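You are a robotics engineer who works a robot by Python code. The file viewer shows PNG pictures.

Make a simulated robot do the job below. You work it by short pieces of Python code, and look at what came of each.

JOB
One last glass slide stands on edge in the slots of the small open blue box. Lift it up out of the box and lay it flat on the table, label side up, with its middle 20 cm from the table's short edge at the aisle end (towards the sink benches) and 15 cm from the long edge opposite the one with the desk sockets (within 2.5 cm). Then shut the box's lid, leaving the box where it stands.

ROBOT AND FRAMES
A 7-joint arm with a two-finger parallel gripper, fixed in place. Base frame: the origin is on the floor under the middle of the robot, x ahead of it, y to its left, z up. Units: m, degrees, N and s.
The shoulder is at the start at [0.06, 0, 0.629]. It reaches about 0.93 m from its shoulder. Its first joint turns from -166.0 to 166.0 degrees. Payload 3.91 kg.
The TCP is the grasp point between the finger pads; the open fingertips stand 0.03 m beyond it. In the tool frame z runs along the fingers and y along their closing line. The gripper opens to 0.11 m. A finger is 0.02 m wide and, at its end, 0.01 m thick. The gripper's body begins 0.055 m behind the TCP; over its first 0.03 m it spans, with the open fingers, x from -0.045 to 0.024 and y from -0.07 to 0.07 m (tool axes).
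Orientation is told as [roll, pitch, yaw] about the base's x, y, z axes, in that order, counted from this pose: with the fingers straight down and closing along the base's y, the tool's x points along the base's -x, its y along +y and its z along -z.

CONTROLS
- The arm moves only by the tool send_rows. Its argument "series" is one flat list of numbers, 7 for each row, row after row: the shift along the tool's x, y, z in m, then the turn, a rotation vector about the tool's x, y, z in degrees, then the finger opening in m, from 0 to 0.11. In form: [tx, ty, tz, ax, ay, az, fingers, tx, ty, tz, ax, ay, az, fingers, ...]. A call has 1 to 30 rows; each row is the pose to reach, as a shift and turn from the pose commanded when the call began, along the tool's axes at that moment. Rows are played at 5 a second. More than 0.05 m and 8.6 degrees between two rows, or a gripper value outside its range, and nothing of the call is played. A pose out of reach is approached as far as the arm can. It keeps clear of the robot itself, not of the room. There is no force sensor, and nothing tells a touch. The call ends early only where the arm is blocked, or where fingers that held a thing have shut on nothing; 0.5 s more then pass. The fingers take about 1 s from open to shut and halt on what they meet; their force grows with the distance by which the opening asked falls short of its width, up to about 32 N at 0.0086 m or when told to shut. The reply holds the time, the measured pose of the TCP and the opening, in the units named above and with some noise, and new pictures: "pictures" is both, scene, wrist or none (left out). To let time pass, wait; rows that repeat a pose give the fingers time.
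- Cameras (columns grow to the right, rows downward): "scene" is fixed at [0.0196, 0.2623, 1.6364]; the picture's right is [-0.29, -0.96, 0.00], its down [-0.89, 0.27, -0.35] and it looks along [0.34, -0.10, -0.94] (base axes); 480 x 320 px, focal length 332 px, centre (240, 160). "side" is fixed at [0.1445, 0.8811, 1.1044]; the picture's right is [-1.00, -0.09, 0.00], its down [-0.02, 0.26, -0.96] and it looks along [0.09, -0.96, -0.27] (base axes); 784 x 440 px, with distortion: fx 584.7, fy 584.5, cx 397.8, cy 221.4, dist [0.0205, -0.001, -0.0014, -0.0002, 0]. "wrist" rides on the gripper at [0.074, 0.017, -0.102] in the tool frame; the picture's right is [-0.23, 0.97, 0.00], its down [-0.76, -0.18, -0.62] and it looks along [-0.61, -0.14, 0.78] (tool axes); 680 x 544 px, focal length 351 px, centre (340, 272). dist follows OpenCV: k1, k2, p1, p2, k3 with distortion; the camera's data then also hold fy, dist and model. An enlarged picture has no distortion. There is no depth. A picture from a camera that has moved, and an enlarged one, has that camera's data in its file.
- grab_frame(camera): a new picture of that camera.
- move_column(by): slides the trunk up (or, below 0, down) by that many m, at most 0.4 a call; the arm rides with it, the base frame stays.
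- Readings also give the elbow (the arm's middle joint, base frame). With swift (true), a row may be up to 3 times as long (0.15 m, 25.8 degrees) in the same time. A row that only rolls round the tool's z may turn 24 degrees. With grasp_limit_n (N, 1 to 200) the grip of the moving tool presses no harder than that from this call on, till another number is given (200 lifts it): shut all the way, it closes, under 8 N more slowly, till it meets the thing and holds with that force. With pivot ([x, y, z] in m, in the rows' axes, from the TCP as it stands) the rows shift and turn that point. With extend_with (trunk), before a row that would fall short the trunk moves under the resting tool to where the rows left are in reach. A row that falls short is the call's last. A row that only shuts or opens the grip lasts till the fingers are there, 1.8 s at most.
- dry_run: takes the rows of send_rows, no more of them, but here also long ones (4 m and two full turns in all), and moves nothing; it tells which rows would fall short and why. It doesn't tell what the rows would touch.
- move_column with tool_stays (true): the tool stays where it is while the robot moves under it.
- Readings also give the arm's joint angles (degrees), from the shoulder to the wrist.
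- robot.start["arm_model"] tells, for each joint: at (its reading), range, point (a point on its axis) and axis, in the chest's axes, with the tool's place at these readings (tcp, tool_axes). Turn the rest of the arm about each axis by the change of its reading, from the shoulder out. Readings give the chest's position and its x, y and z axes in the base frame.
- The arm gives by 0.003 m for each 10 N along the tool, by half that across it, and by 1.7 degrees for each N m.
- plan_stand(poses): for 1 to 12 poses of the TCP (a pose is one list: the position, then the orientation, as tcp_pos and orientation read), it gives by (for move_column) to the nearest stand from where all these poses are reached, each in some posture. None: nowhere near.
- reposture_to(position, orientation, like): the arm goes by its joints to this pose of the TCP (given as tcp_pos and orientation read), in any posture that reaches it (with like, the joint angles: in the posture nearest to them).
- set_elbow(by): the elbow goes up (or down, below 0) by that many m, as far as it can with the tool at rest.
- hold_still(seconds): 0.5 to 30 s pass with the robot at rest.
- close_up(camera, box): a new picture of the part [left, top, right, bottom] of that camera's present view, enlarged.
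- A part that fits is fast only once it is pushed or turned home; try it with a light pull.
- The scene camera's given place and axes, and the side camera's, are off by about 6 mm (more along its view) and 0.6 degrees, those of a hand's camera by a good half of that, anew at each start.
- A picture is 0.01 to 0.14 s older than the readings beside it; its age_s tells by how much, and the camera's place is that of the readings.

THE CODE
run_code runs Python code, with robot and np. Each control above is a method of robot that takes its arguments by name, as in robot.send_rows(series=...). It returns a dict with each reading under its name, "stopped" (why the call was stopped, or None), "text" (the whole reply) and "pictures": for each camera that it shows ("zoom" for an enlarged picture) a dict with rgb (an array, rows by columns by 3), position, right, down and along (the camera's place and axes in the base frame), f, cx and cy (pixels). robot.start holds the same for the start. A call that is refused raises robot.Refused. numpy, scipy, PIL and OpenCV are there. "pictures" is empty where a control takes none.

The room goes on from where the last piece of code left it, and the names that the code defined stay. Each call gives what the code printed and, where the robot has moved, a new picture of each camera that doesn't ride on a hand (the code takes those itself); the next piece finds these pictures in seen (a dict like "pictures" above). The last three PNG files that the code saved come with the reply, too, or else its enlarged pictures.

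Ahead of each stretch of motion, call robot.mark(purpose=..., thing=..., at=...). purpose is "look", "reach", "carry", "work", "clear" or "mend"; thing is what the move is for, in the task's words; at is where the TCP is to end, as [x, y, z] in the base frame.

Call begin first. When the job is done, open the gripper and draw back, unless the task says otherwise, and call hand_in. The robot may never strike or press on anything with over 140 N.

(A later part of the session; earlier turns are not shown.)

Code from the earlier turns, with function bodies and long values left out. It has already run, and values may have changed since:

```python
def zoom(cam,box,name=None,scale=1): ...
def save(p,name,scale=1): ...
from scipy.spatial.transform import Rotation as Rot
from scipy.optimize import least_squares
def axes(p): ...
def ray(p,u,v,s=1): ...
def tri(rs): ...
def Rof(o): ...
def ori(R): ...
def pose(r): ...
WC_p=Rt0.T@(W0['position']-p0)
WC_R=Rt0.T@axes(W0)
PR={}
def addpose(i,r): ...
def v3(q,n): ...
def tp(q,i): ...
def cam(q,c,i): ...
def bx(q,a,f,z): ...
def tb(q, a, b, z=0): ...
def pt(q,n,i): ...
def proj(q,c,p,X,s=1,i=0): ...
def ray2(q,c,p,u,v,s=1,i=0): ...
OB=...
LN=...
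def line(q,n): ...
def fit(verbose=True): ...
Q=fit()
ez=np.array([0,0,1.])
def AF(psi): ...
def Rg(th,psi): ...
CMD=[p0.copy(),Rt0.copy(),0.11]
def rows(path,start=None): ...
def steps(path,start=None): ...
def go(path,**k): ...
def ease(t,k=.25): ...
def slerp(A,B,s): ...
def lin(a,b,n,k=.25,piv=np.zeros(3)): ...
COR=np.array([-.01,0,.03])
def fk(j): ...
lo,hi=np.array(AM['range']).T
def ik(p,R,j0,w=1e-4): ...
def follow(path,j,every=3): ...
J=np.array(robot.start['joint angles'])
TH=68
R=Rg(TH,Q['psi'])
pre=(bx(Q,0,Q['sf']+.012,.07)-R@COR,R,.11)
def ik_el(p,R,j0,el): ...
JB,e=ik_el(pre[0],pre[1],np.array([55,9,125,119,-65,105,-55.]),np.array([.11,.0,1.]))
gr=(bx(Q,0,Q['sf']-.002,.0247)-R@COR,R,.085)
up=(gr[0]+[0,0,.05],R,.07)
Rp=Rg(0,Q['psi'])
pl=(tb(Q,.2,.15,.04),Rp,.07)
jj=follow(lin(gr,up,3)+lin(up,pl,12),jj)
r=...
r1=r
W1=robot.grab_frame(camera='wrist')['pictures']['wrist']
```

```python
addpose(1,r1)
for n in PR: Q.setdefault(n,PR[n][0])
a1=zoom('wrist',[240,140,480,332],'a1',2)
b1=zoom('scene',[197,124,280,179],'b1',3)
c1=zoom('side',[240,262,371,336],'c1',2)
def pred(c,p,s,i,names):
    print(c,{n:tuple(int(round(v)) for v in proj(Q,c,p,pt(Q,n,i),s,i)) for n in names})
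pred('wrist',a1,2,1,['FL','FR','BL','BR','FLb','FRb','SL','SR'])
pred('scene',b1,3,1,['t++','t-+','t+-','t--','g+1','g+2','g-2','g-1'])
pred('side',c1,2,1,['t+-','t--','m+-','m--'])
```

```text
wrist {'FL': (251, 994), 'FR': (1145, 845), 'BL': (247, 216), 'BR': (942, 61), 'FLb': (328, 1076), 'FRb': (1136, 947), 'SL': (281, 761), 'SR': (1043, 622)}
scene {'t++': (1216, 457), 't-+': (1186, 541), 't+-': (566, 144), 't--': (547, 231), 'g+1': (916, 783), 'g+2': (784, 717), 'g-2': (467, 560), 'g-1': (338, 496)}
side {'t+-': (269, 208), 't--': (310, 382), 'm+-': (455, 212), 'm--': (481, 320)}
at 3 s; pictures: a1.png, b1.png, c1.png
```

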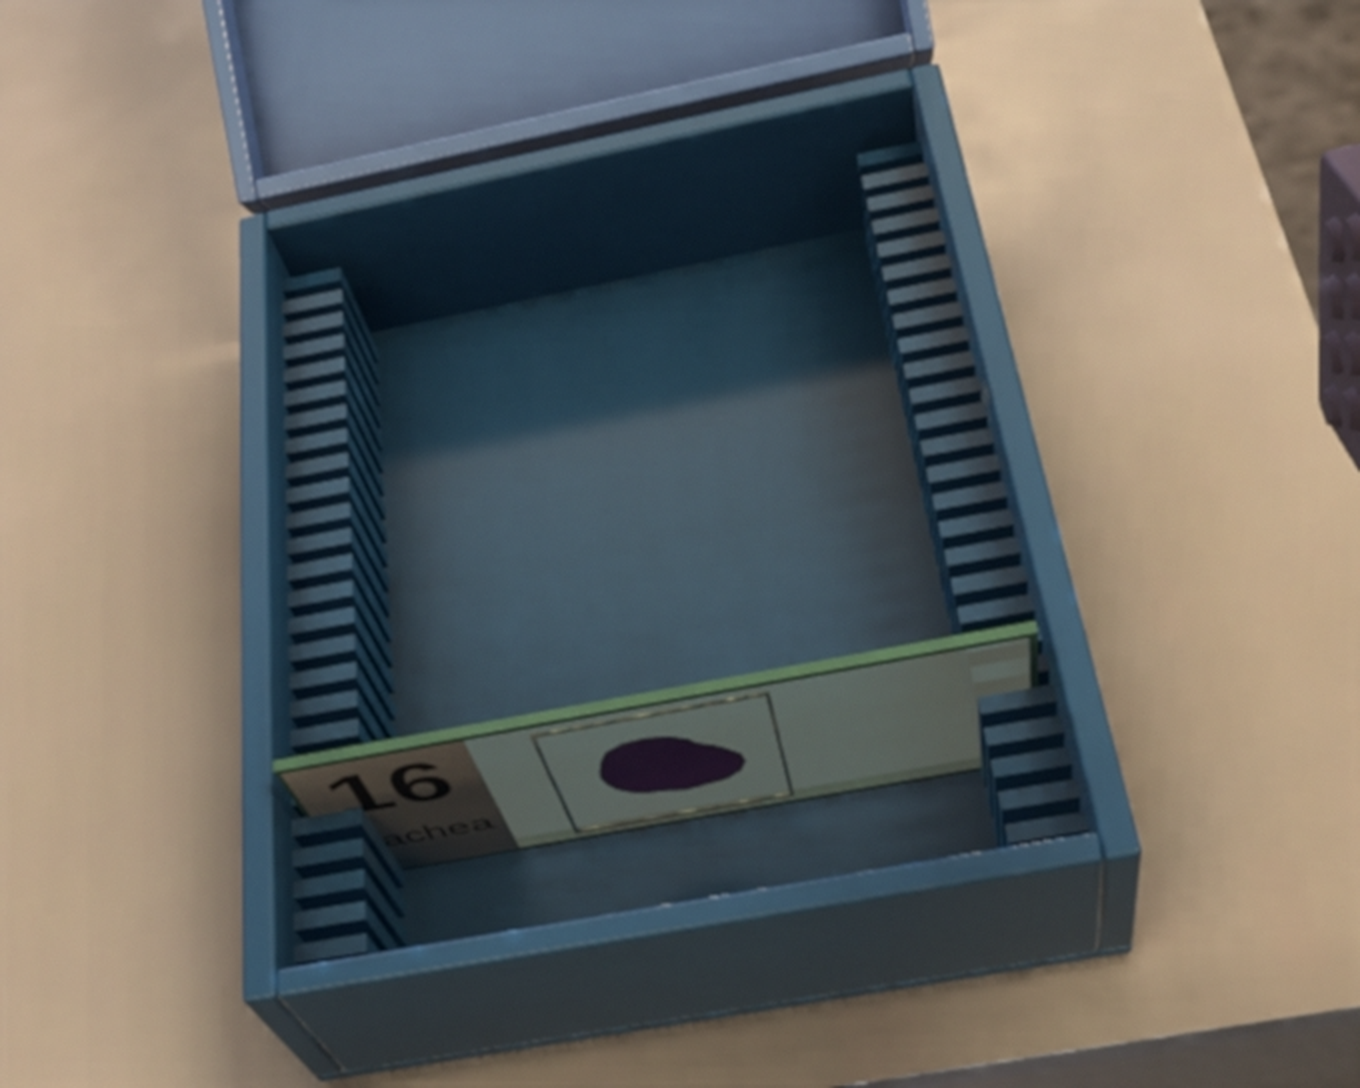

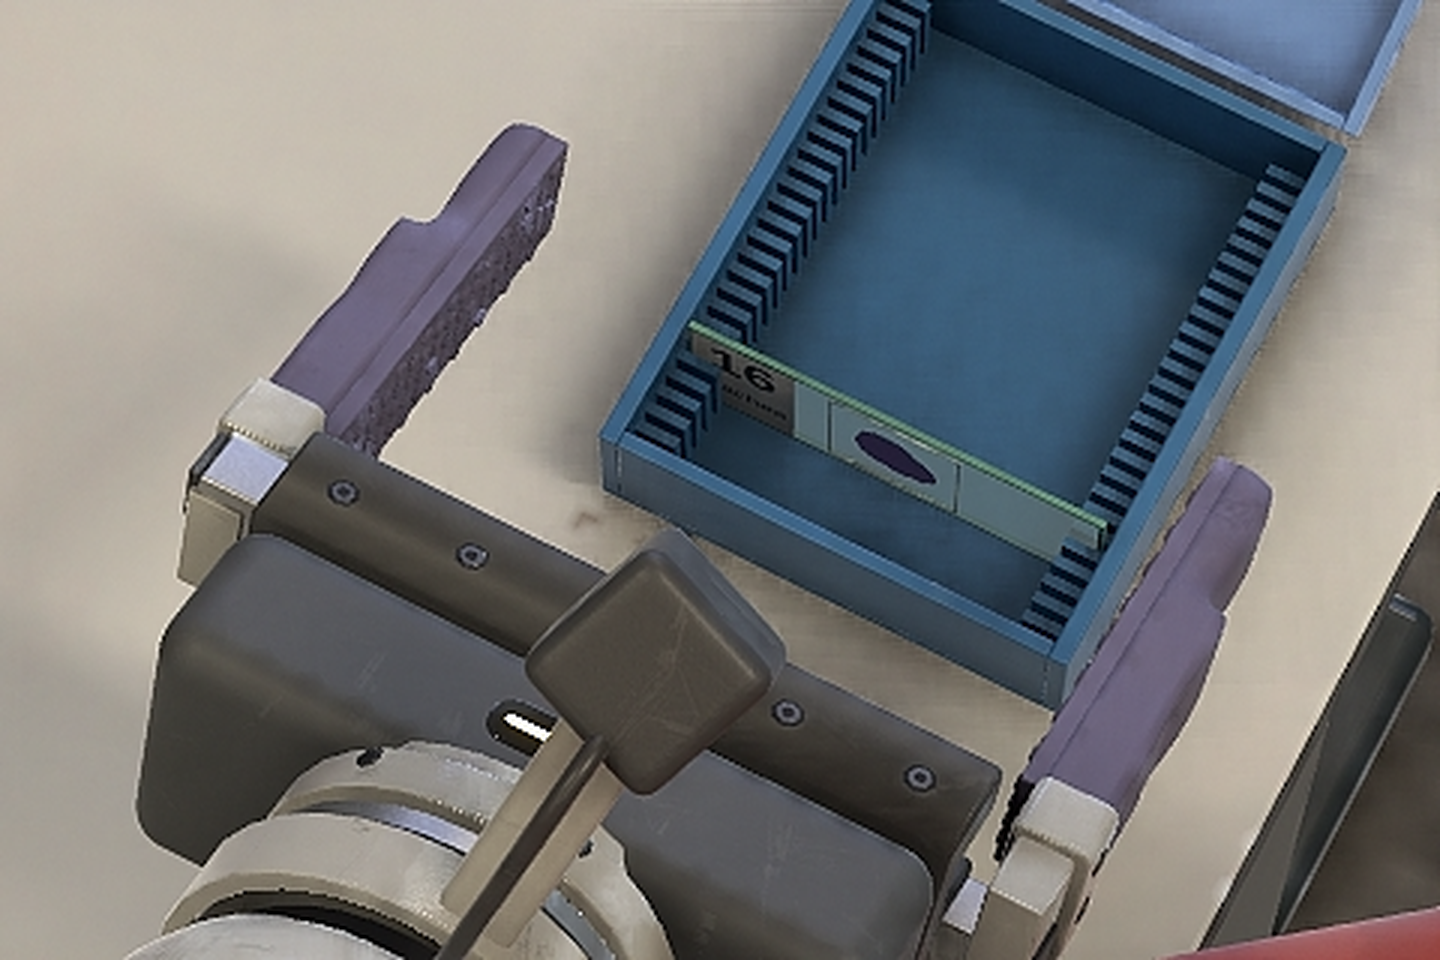

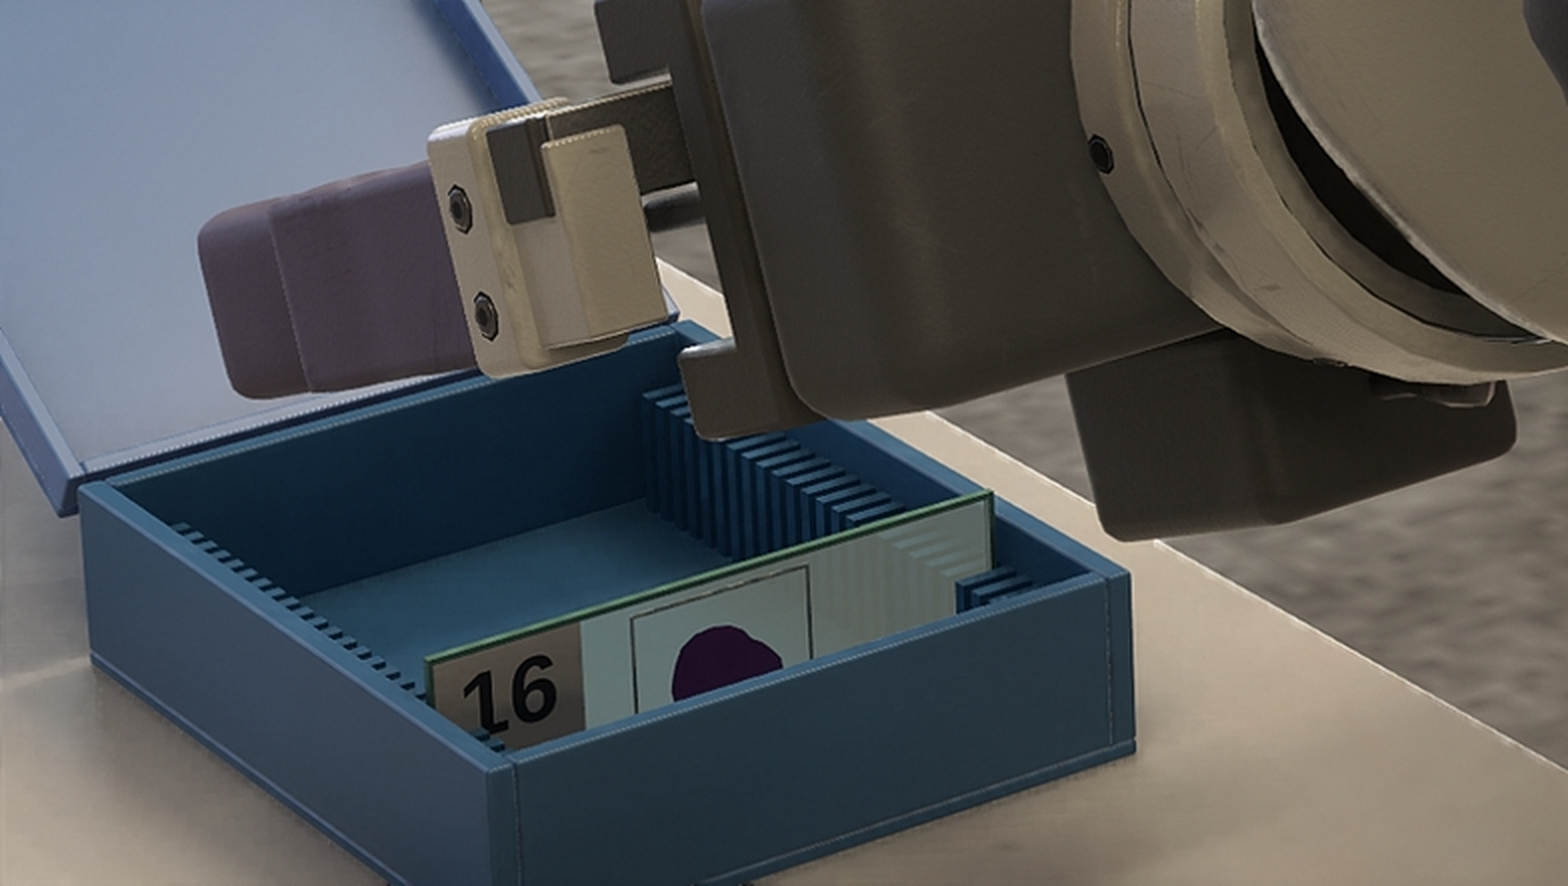

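```python
def add(i,c,p,s,e,d):
    for n,(u,v) in d.items(): OB.append((n,i,c,p,u,v,s,e))
add(1,'wrist',a1,2,2.5,{'FL':(244,1001),'FR':(1141,851),'BL':(241,219),'BR':(938,64),'FLb':(322,1081),'FRb':(1131,951),'SL':(275,767),'SR':(1037,627)})
add(1,'wrist',W1,2,2.5,{'LfL':(513,60),'TC':(807,8)})
add(1,'scene',b1,3,2,{'g+1':(920,777),'g+2':(787,712),'g-2':(472,555),'g-1':(343,491)})
add(1,'scene',b1,3,3.5,{'t++':(1219,454),'t+-':(570,143)})
add(1,'side',c1,2,2,{'m+-':(459,209),'m--':(485,316)})
LN.append(('far',1,'wrist',W1,0,234,2,2.5)); LN.append(('short',1,'wrist',W1,1027,624,2,2.5))
Q=fit()
print(tb(Q,.2,.15))
```

```text
cost 38.900485077562124 170
('LfR', 0, 'wrist') [ 1.3669 -4.5859]
[-0.6725 -0.2716 -0.8192 -0.5425  0.0259 -0.3037  0.1373 -0.3306  0.3242 -0.0537  0.1646  0.3079  1.3171 -0.0964  0.1783 -0.0952]
scenep0=-3.2±1.3; scener0=-0.32±0.08; scenep1=1.4±1.3; scener1=-0.23±0.08; scenep2=4.9±3.7; scener2=0.10±0.09; sidep0=1.2±1.7; sider0=-0.04±0.06; sidep1=-2.3±1.0; sider1=-0.47±0.09; sidep2=-2.7±3.6; sider2=-0.10±0.06; wristp0=2.3±0.2; wristr0=0.18±0.09; wristp1=-0.5±0.6; wristr1=0.15±0.07; wristp2=5.8±1.1; wristr2=0.00±0.07; bx=375.2±0.5; by=121.0±0.6; zt=740.5±0.7; psi=45.05±0.10; BW=85.0±0.4; BL=102.8±0.4; BH=23.7±0.2; sa=-0.1±0.1; sf=28.7±0.2; sh=27.9±0.3; sl=75.6±0.4; sy=0.0±0.1; l0f=-54.4±0.3; l0z=23.6±0.3; l1f=-143.5±0.6; l1z=75.3±0.4; LW=85.1±0.4; tx=12.5±1.8; ty=369.9±1.5; tpsi=45.05±0.10; TW=717.2±2.8; fw=9.8±0.1; fz=29.2±0.9; fy=0.5±0.2; mx=5.5±0.1; my=16.0±0.3; mz=-49.1±1.1; gx=23.2±0.2; gy1=45.7±0.2; gy2=25.0±0.1; gz=-64.5±1.1; P0p0=0.0±0.4; P0r0=-0.04±0.07; P0p1=0.1±0.4; P0r1=0.04±0.08; P0p2=0.1±0.4; P0r2=-0.02±0.08; P1p0=-0.0±0.4; P1r0=0.00±0.08; P1p1=-0.1±0.4; P1r1=0.08±0.08; P1p2=-0.1±0.4; P1r2=-0.00±0.08
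[0.26   0.4055 0.7405]
at 3 s; pictures: none, as the robot has not moved
```

```python
COR=np.array([-Q['fw'],0,Q['fz']])
R=Rg(TH,Q['psi'])
gr=(bx(Q,Q['sa'],Q['sf']-.0025,Q['BH']+.0005)-R@COR,R,.086)
near=(gr[0]+[0,0,.004],R,.086)
path=lin(CMD,near,7); print(robot.dry_run(series=rows(path))['text'])
robot.mark(purpose='reach',thing='glass slide',at=[float(v) for v in gr[0]])
r2=go(path,grasp_limit_n=5)
addpose(2,r2)
for n in PR: Q.setdefault(n,PR[n][0])
a2=zoom('wrist',[190,110,490,350],'a2',2)
b2=zoom('scene',[203,121,283,174],'b2',3)
c2=zoom('side',[240,276,371,350],'c2',2)
pred('wrist',a2,2,2,['FL','FR','BL','BR','SL','SR','t++','t-+','t+-','t--'])
pred('scene',b2,3,2,['t++','t-+','t+-','t--','g+1','g+2','g-2','g-1'])
pred('side',c2,2,2,['t+-','t--','m+-','m--'])
```

```text
every row is in reach
clock: 4.8
tcp_pos: [0.339, 0.155, 0.7887]
orientation: [-0.2, 68.1, 134.8]
finger_gap: 0.0861
joint angles: [56.3, 9.5, 125.1, 125.1, -65.2, 101.7, -51.3]
elbow: [0.108, -0.0145, 1.0017]
joints allow a turn about the tool's z of: [220.0, -120.0]
trunk travel left (down, up): [-0.184, 0.006]
chest position: [0.0008, 0.0005, 0.6281]
chest axes: [[1.0, 0.0, -0.0005], [0.0, 1.0, -0.0019], [0.0005, 0.0019, 1.0]]
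stopped None err mm [-1.0603 -1.0661 -0.0693] deg [-0.018  -0.1236 -0.0645]
wrist {'FL': (251, 919), 'FR': (1182, 758), 'BL': (291, 164), 'BR': (969, 1), 'SL': (289, 681), 'SR': (1072, 529), 't++': (1136, 289), 't-+': (1147, 489), 't+-': (165, 494), 't--': (248, 664)}
scene {'t++': (1118, 523), 't-+': (1089, 605), 't+-': (615, 279), 't--': (594, 364), 'g+1': (895, 879), 'g+2': (765, 814), 'g-2': (454, 659), 'g-1': (328, 596)}
side {'t+-': (343, 325), 't--': (382, 492), 'm+-': (529, 359), 'm--': (553, 462)}
at 5 s; pictures: scene, side, a2.png, b2.png, c2.png
```

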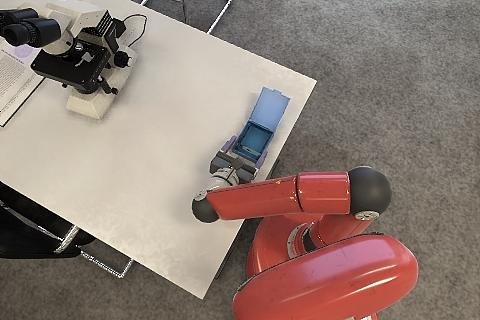

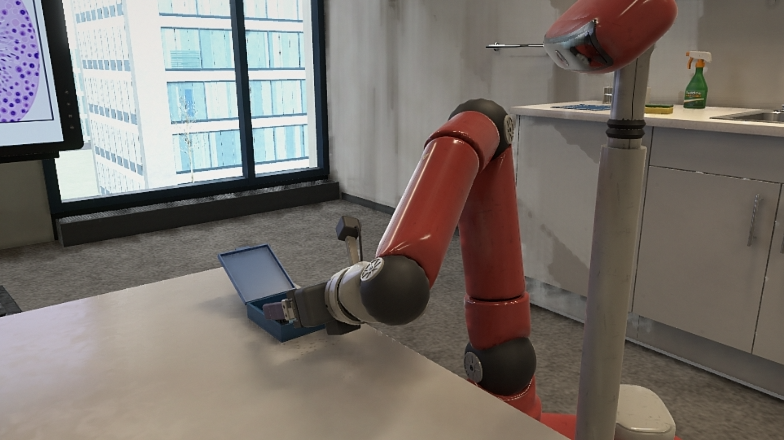

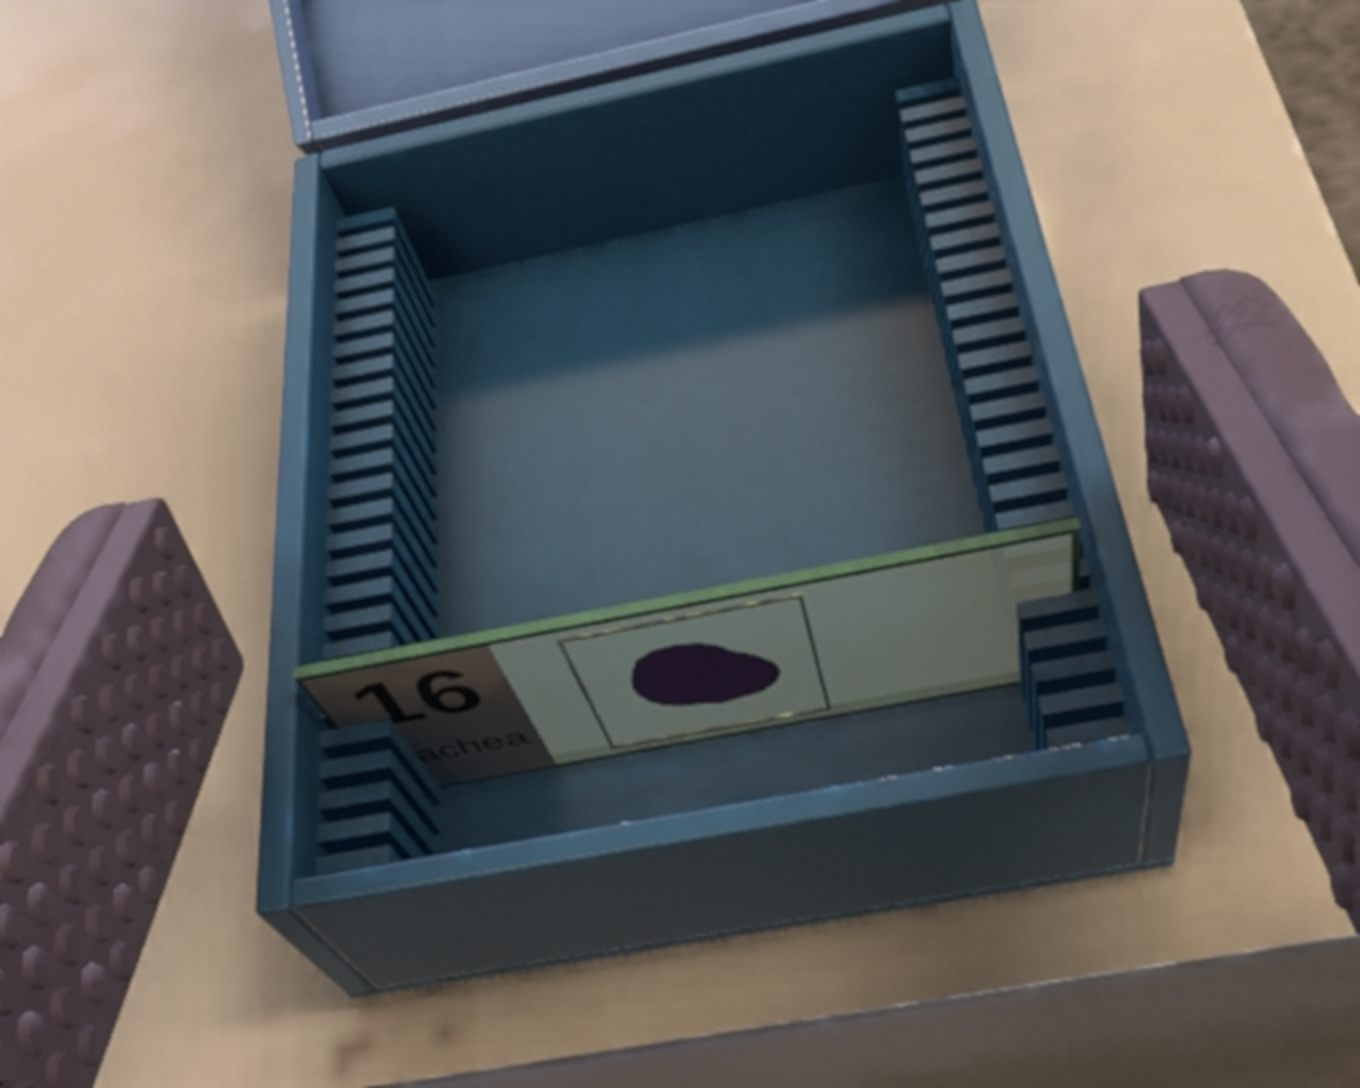

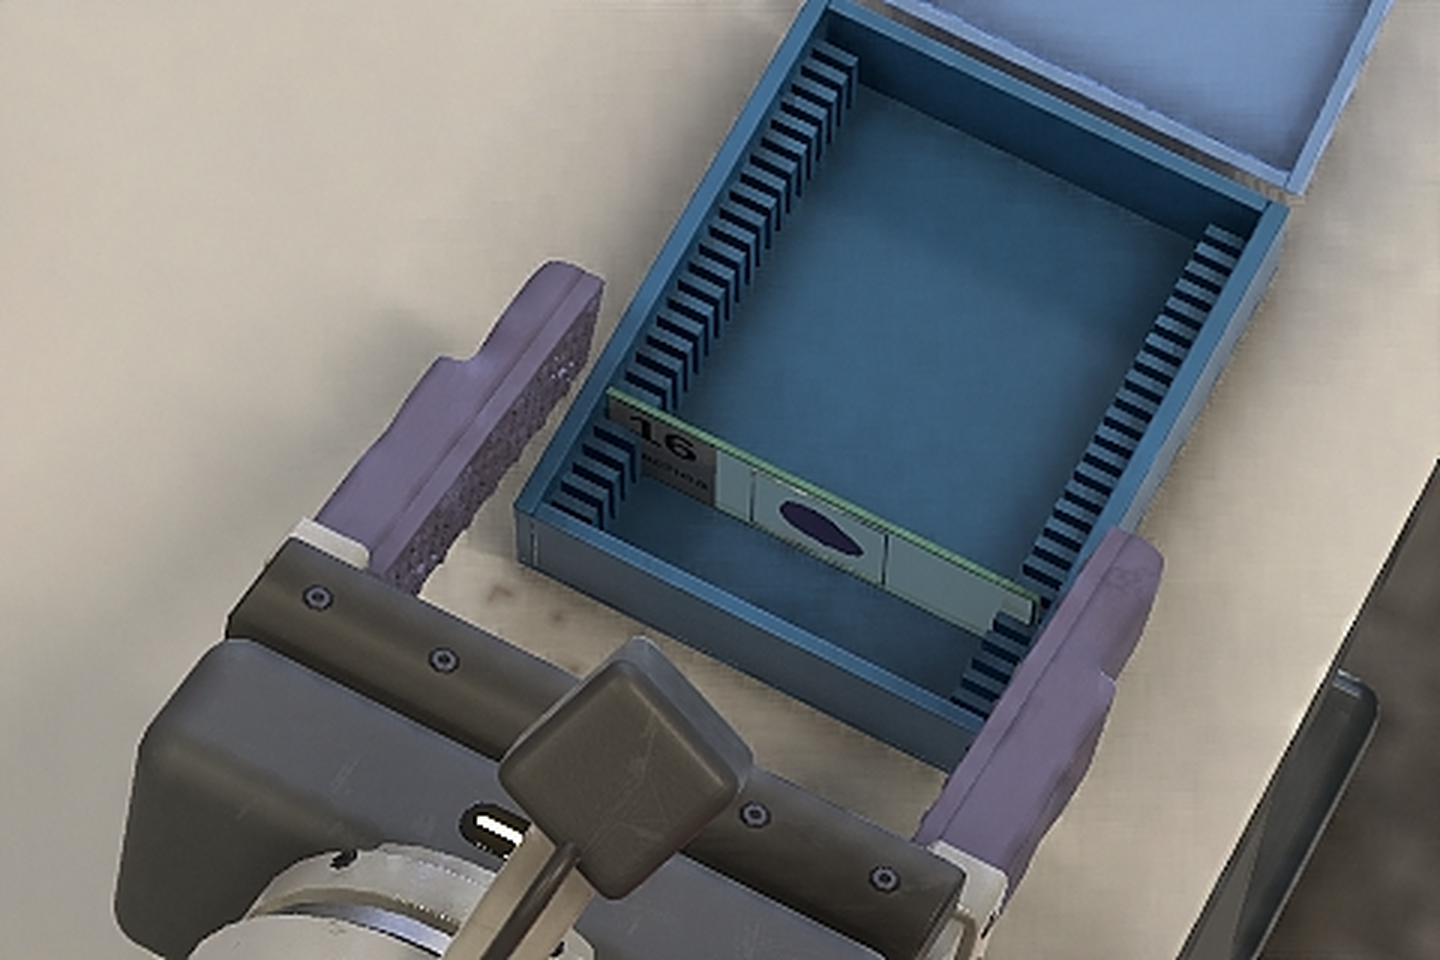

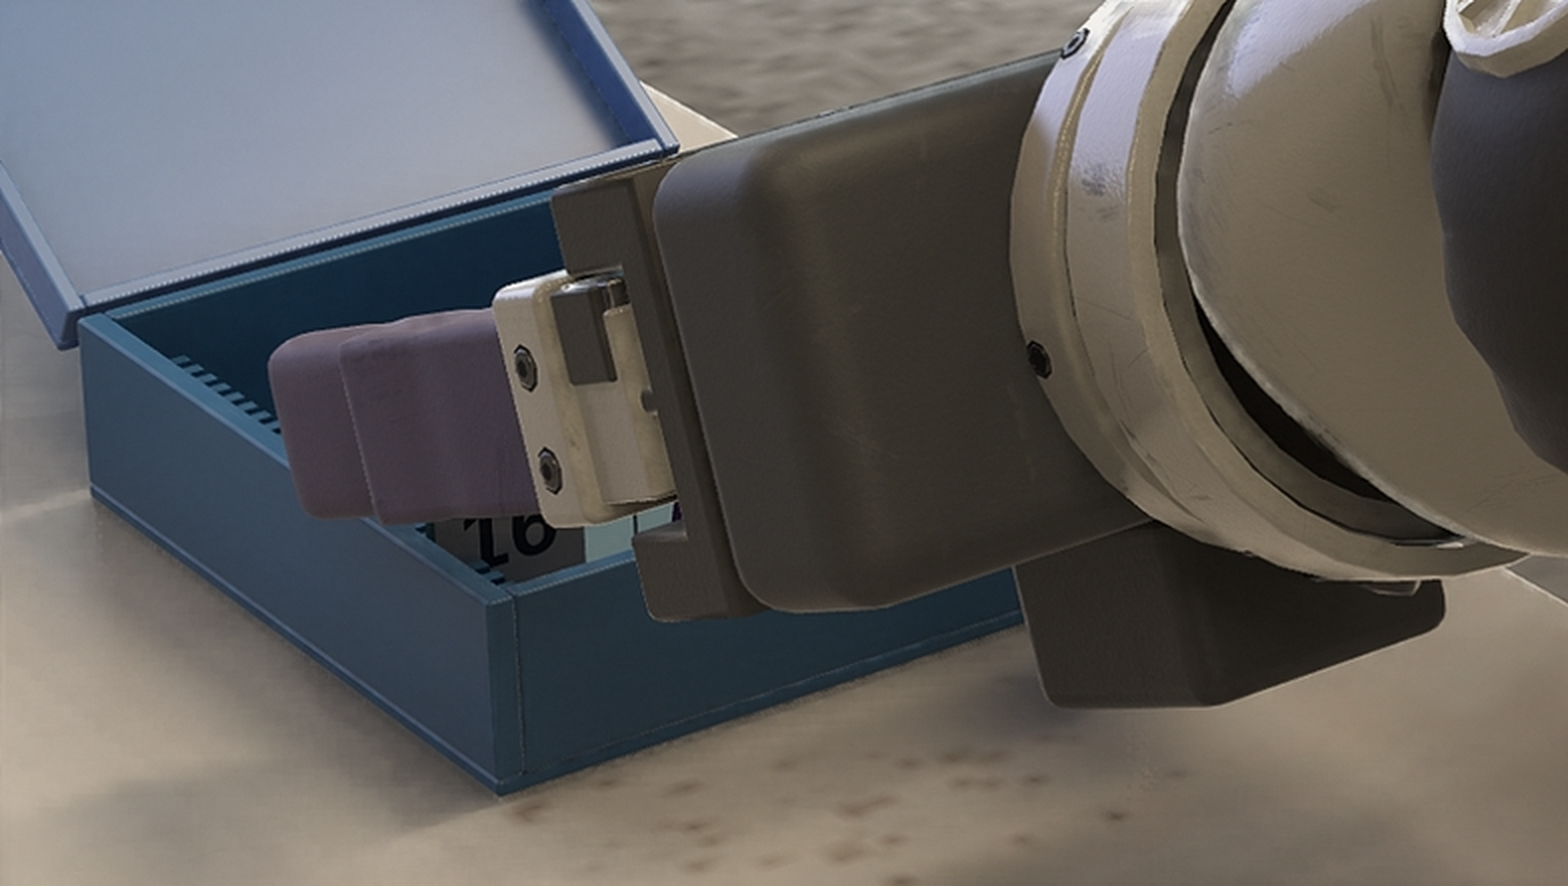

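```python
for j in range(3): PR[f'P2p{j}']=(0,.001)
add(2,'wrist',a2,2,2.5,{'FL':(257,911),'FR':(1190,751),'BL':(296,159),'FLb':(353,998),'FRb':(1175,864),'SL':(297,673),'SR':(1078,523)})
add(2,'wrist',a2,2,3,{'t++':(1139,290),'t-+':(1149,494),'t+-':(162,496),'t--':(245,664)})
add(2,'scene',b2,3,2,{'g+1':(884,878),'g+2':(755,814),'g-2':(444,660),'g-1':(317,597)})
add(2,'scene',b2,3,3.5,{'t++':(1109,525),'t+-':(607,279)})
add(2,'scene',b2,3,2.5,{'FL':(514,507),'SL':(609,391),'SR':(1038,602),'BR':(1289,208)})
add(2,'side',c2,2,2,{'m+-':(525,367),'m--':(549,470),'FL':(487,603),'FLb':(500,797),'BL':(79,320)})
Q=fit()
def inbox(X,q=None):
    q=q or Q; a,f=AF(q['psi']); d=X-bx(q,0,0,0); return np.array([d@a,d@f,d[2]])*1000
for n in ('t-+','t--','SL','SR'): print(n,inbox(pt(Q,n,2)))
p,R_,g=tp(Q,2); print('true-cmd',(p-CMD[0])*1000,Rot.from_matrix(R_@CMD[1].T).as_rotvec(degrees=True))
print('wrist cam implied tcp',a2['position']-axes(a2)@WC_R.T@WC_p)
```

```text
cost 58.13280356970807 222
('LfR', 0, 'wrist') [ 1.3454 -4.64  ]
[-0.8066 -0.4705 -0.8676 -0.63   -0.0228 -0.3701  0.0577 -0.367   0.3992  0.0089  0.2411  0.3913  1.3515 -0.094   0.116  -0.123 ]
scenep0=-2.6±1.2; scener0=-0.32±0.07; scenep1=1.4±1.2; scener1=-0.26±0.07; scenep2=5.0±3.5; scener2=0.08±0.08; sidep0=1.6±1.6; sider0=-0.04±0.06; sidep1=-2.5±0.9; sider1=-0.48±0.08; sidep2=-2.5±3.4; sider2=-0.10±0.06; wristp0=2.3±0.2; wristr0=0.18±0.08; wristp1=-0.5±0.6; wristr1=0.19±0.07; wristp2=5.7±1.1; wristr2=-0.03±0.06; bx=375.1±0.5; by=121.0±0.6; zt=740.8±0.6; psi=45.07±0.08; BW=85.0±0.3; BL=102.8±0.4; BH=23.7±0.2; sa=-0.0±0.1; sf=28.8±0.2; sh=27.8±0.3; sl=75.5±0.3; sy=-0.0±0.1; l0f=-54.4±0.3; l0z=23.5±0.3; l1f=-143.4±0.6; l1z=75.2±0.4; LW=85.1±0.4; tx=12.4±1.7; ty=369.6±1.4; tpsi=45.08±0.08; TW=716.9±2.6; fw=9.8±0.1; fz=29.1±0.8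; fy=0.6±0.2; mx=5.5±0.1; my=15.8±0.3; mz=-49.2±1.0; gx=23.3±0.2; gy1=45.7±0.2; gy2=25.0±0.1; gz=-64.6±1.1; P0p0=-0.0±0.4; P0r0=-0.05±0.07; P0p1=0.0±0.4; P0r1=0.02±0.08; P0p2=0.1±0.4; P0r2=-0.02±0.08; P1p0=-0.0±0.4; P1r0=0.06±0.07; P1p1=-0.3±0.4; P1r1=0.06±0.07; P1p2=-0.1±0.4; P1r2=0.01±0.07; P2p0=0.2±0.4; P2r0=-0.12±0.08; P2p1=0.9±0.4; P2r1=0.07±0.08; P2p2=-0.1±0.5; P2r2=-0.01±0.07
t-+ [-44.3186  26.793   27.9393]
t-- [42.9298 26.6498 27.8525]
SL [37.6865 28.7213 27.8433]
SR [-37.78    28.7884  27.8433]
true-cmd [-0.8551 -0.1591 -0.1748] [-0.1363 -0.0557 -0.072 ]
wrist cam implied tcp [0.3381 0.1555 0.7886]
at 5 s; pictures: none, as the robot has not moved
```

```python
A_,F_=AF(Q['psi'])
tgt=(CMD[0]+A_*.0007-F_*.0006-ez*.0037,Rot.from_rotvec([.1,.05,.07],degrees=True).as_matrix()@CMD[1],.081)
path=[(p,R_,.081) for p,R_,g in lin(CMD,tgt,3,k=0)]
r3=go(path)
addpose(3,r3)
for n in PR: Q.setdefault(n,PR[n][0])
a3=zoom('wrist',[190,110,490,350],'a3',2)
b3=zoom('scene',[203,121,283,174],'b3',3)
c3=zoom('side',[240,276,371,350],'c3',2)
```

```text
clock: 5.8
tcp_pos: [0.3404, 0.1561, 0.7849]
orientation: [0.2, 68.1, 135.1]
finger_gap: 0.0799
joint angles: [56.3, 9.1, 124.6, 125.4, -65.2, 101.0, -51.2]
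elbow: [0.1073, -0.0141, 1.003]
joints allow a turn about the tool's z of: [220.0, -120.0]
trunk travel left (down, up): [-0.184, 0.006]
chest position: [0.0008, 0.0005, 0.6281]
chest axes: [[1.0, 0.0, -0.0005], [0.0, 1.0, -0.002], [0.0005, 0.002, 1.0]]
stopped None err mm [-0.5794 -0.038  -0.1693] deg [-0.2236 -0.068  -0.2054]
at 6 s; pictures: scene, side, a3.png, b3.png, c3.png
```

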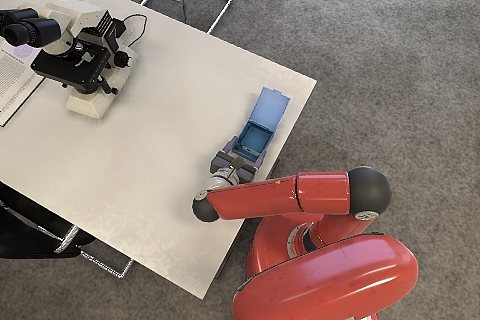

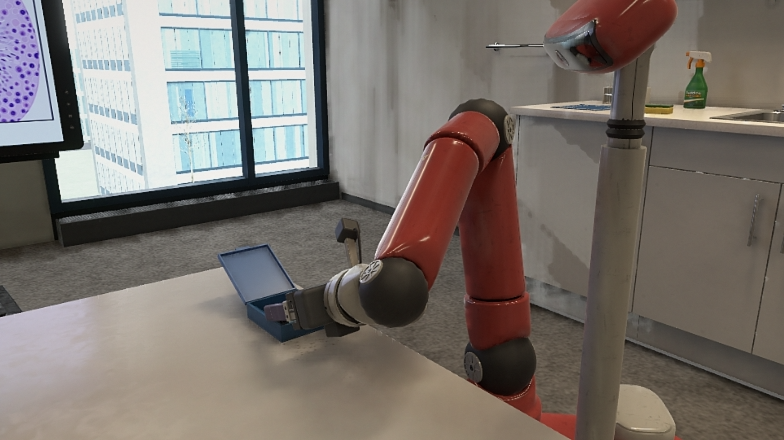

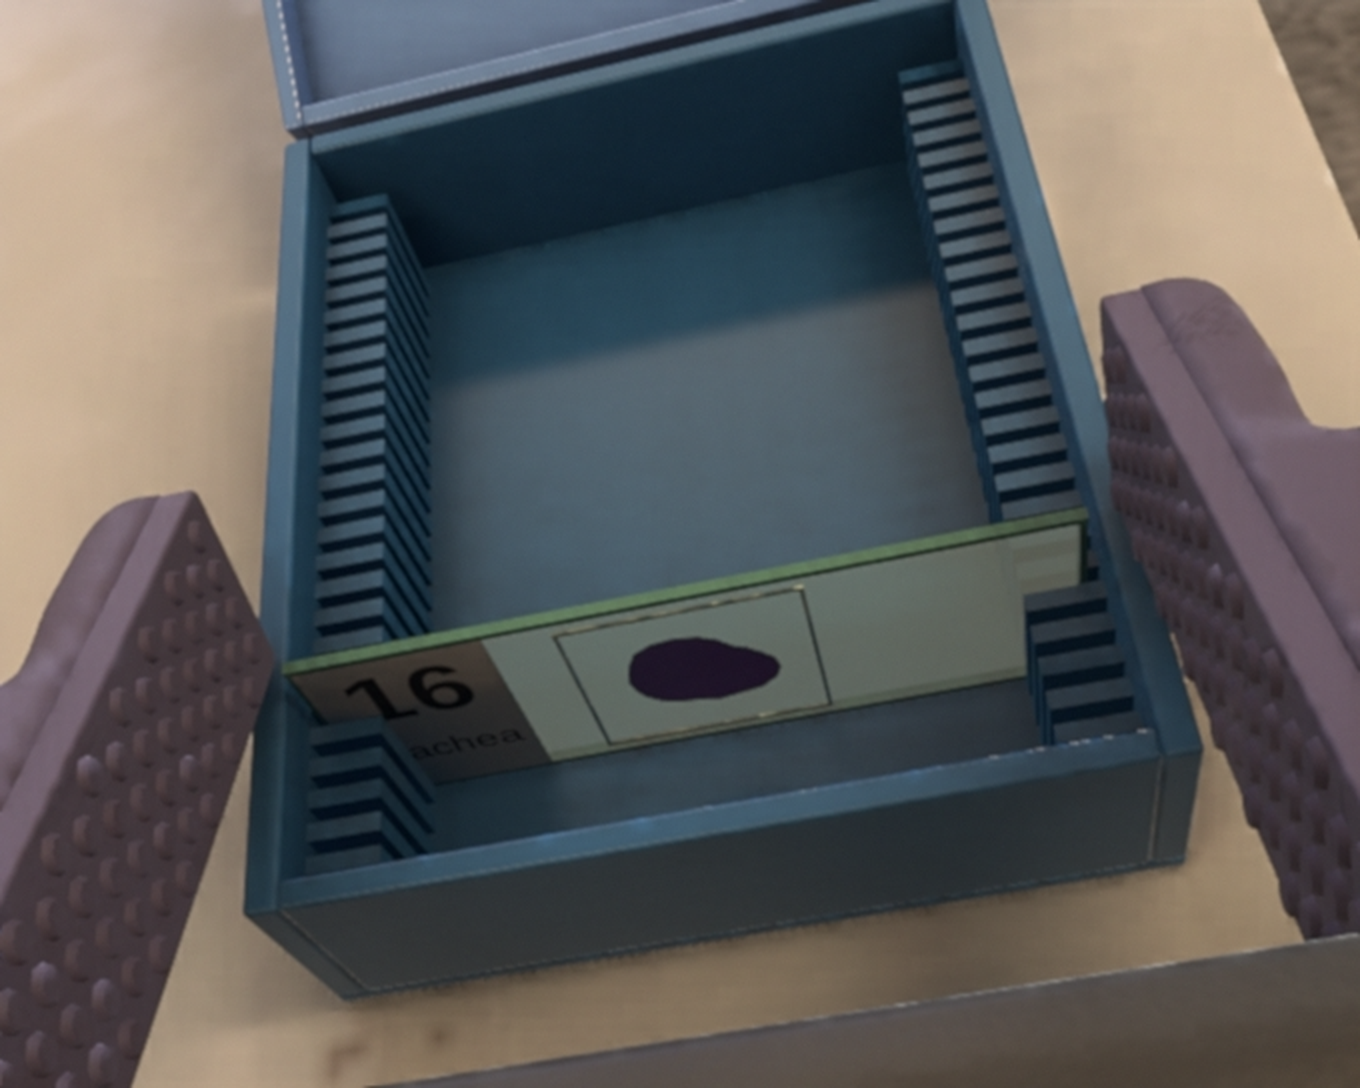

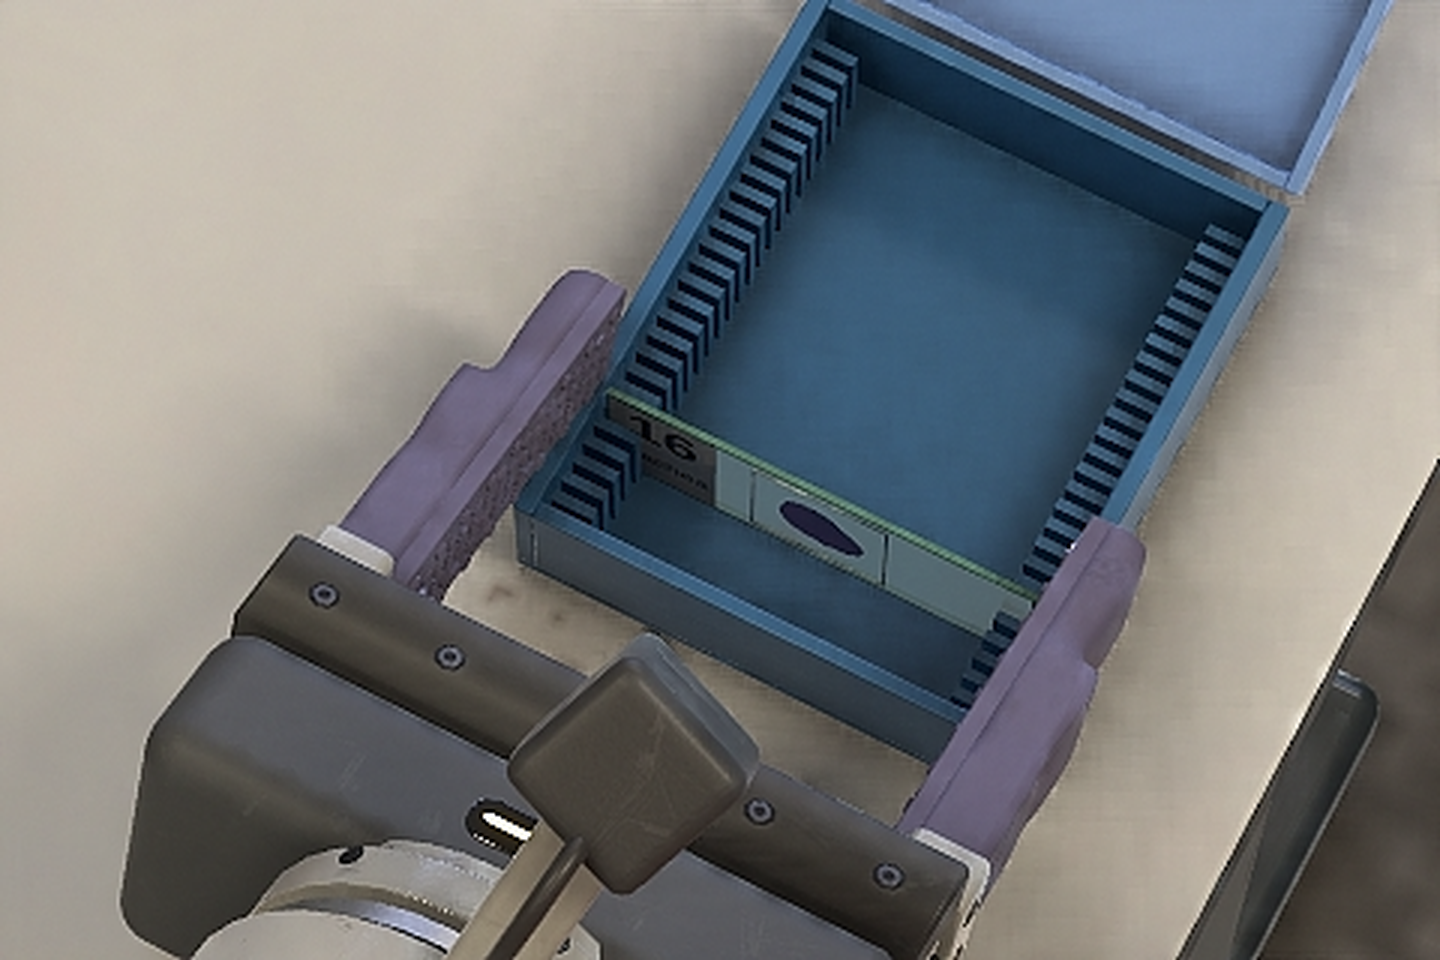

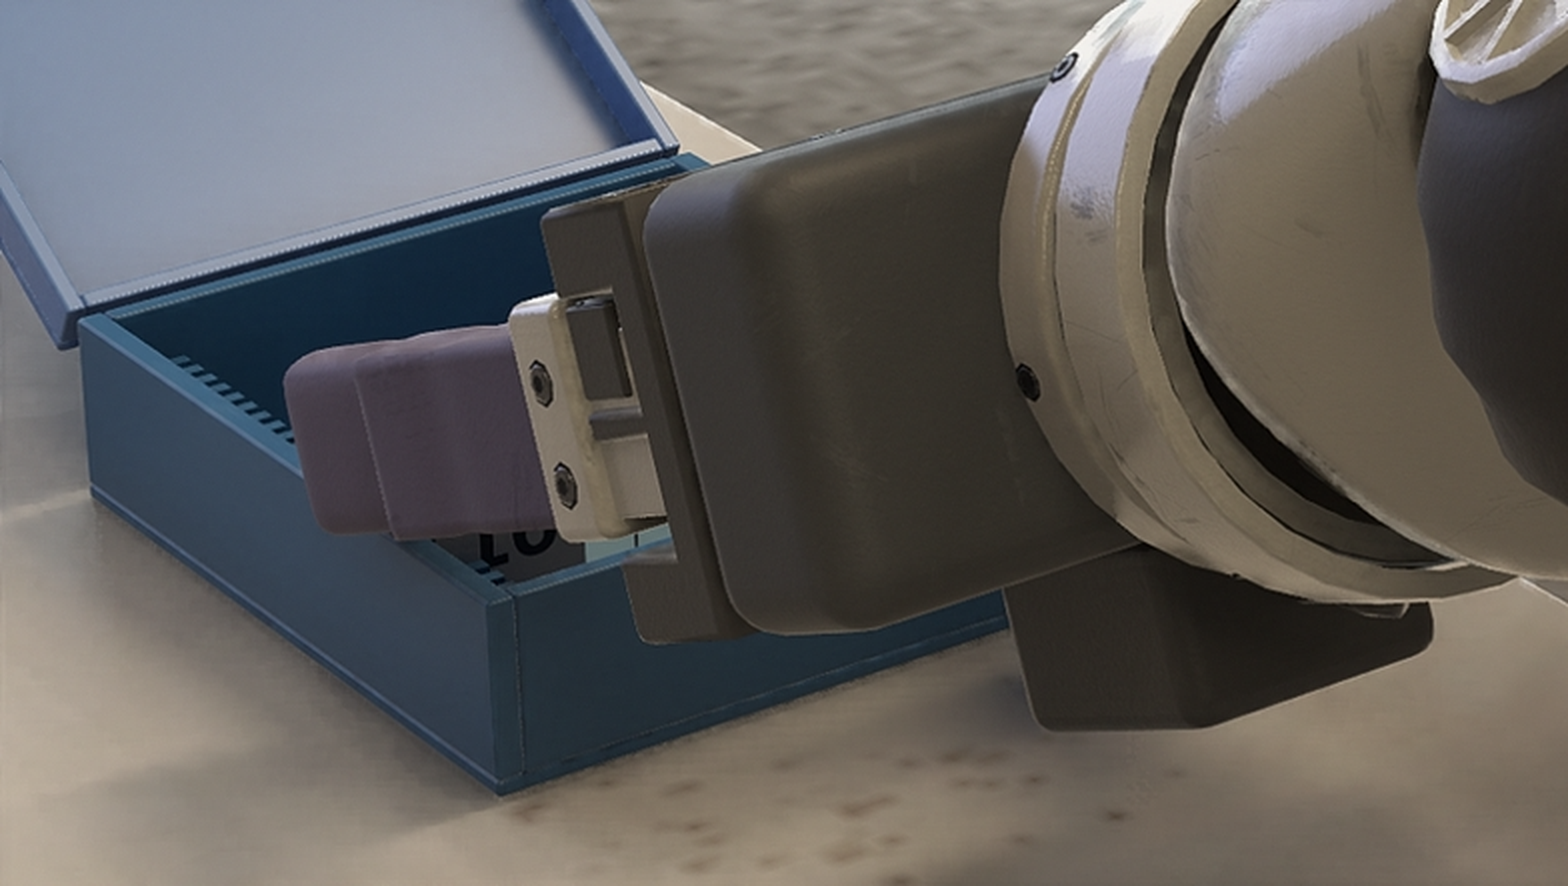

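```python
for j in range(3): PR[f'P3p{j}']=(0,.001)
add(3,'wrist',a3,2,2.5,{'FL':(244,913),'FR':(1202,748),'BL':(287,146),'FLb':(344,1001),'FRb':(1185,863),'SL':(284,670),'SR':(1087,513)})
add(3,'wrist',a3,2,3,{'t++':(1101,298),'t+-':(194,488),'t--':(275,658)})
add(3,'scene',b3,3,2,{'g+1':(888,875),'g+2':(759,810),'g-2':(450,657),'g-1':(323,594)})
add(3,'side',c3,2,2,{'m+-':(540,384),'m--':(565,486)})
Q=fit(False)
for n in ('t-+','t--','SL','SR'): print(n,inbox(pt(Q,n,3)))
p,R_,g=tp(Q,3); print('true-cmd',(p-CMD[0])*1000,Rot.from_matrix(R_@CMD[1].T).as_rotvec(degrees=True))
for n in ('SL','SR'): print(n,R_.T@(pt(Q,n,3)-p)*1000)
```

```text
cost 62.454265792938344 254
('LfR', 0, 'wrist') [ 1.3304 -4.6668]
[-0.8356 -0.4968 -0.8977 -0.6599 -0.0414 -0.3924  0.0521 -0.3693  0.4265  0.0313  0.2626  0.4054  1.3397 -0.1191  0.1042 -0.1058]
t-+ [-40.9391  25.15    24.5953]
t-- [40.2131 24.9576 24.4971]
SL [37.7194 28.7591 27.8568]
SR [-37.7955  28.7758  27.8568]
true-cmd [-0.3549 -1.0088  0.0768] [-0.2033 -0.0551 -0.192 ]
SL [ -8.0835 -38.0695  24.3567]
SR [-8.1077 37.4452 24.5415]
at 6 s; pictures: none, as the robot has not moved
```

```python
tgt=(CMD[0]+A_*.0003+F_*.0009-ez*.0006,CMD[1].copy(),.081)
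r4=go([tgt,tgt,(tgt[0],tgt[1],0.0)],grasp_limit_n=5)
addpose(4,r4)
for n in PR: Q.setdefault(n,PR[n][0])
a4=zoom('wrist',[190,110,490,350],'a4',2)
b4=zoom('scene',[203,121,283,174],'b4',3)
c4=zoom('side',[240,276,371,350],'c4',2)
```

```text
clock: 6.7
tcp_pos: [0.3407, 0.1565, 0.7834]
orientation: [0.1, 68.4, 135.0]
finger_gap: 0.0756
joint angles: [56.2, 8.6, 124.4, 125.4, -65.0, 100.7, -51.0]
elbow: [0.1045, -0.0087, 1.0022]
joints allow a turn about the tool's z of: [220.0, -120.0]
trunk travel left (down, up): [-0.184, 0.006]
chest position: [0.0007, 0.0005, 0.6281]
chest axes: [[1.0, 0.0, -0.0003], [0.0, 1.0, -0.0019], [0.0003, 0.0019, 1.0]]
stopped None err mm [ 0.1459 -0.486  -1.0693] deg [-0.4089 -0.3068 -0.2129]
at 7 s; pictures: scene, side, a4.png, b4.png, c4.png
```

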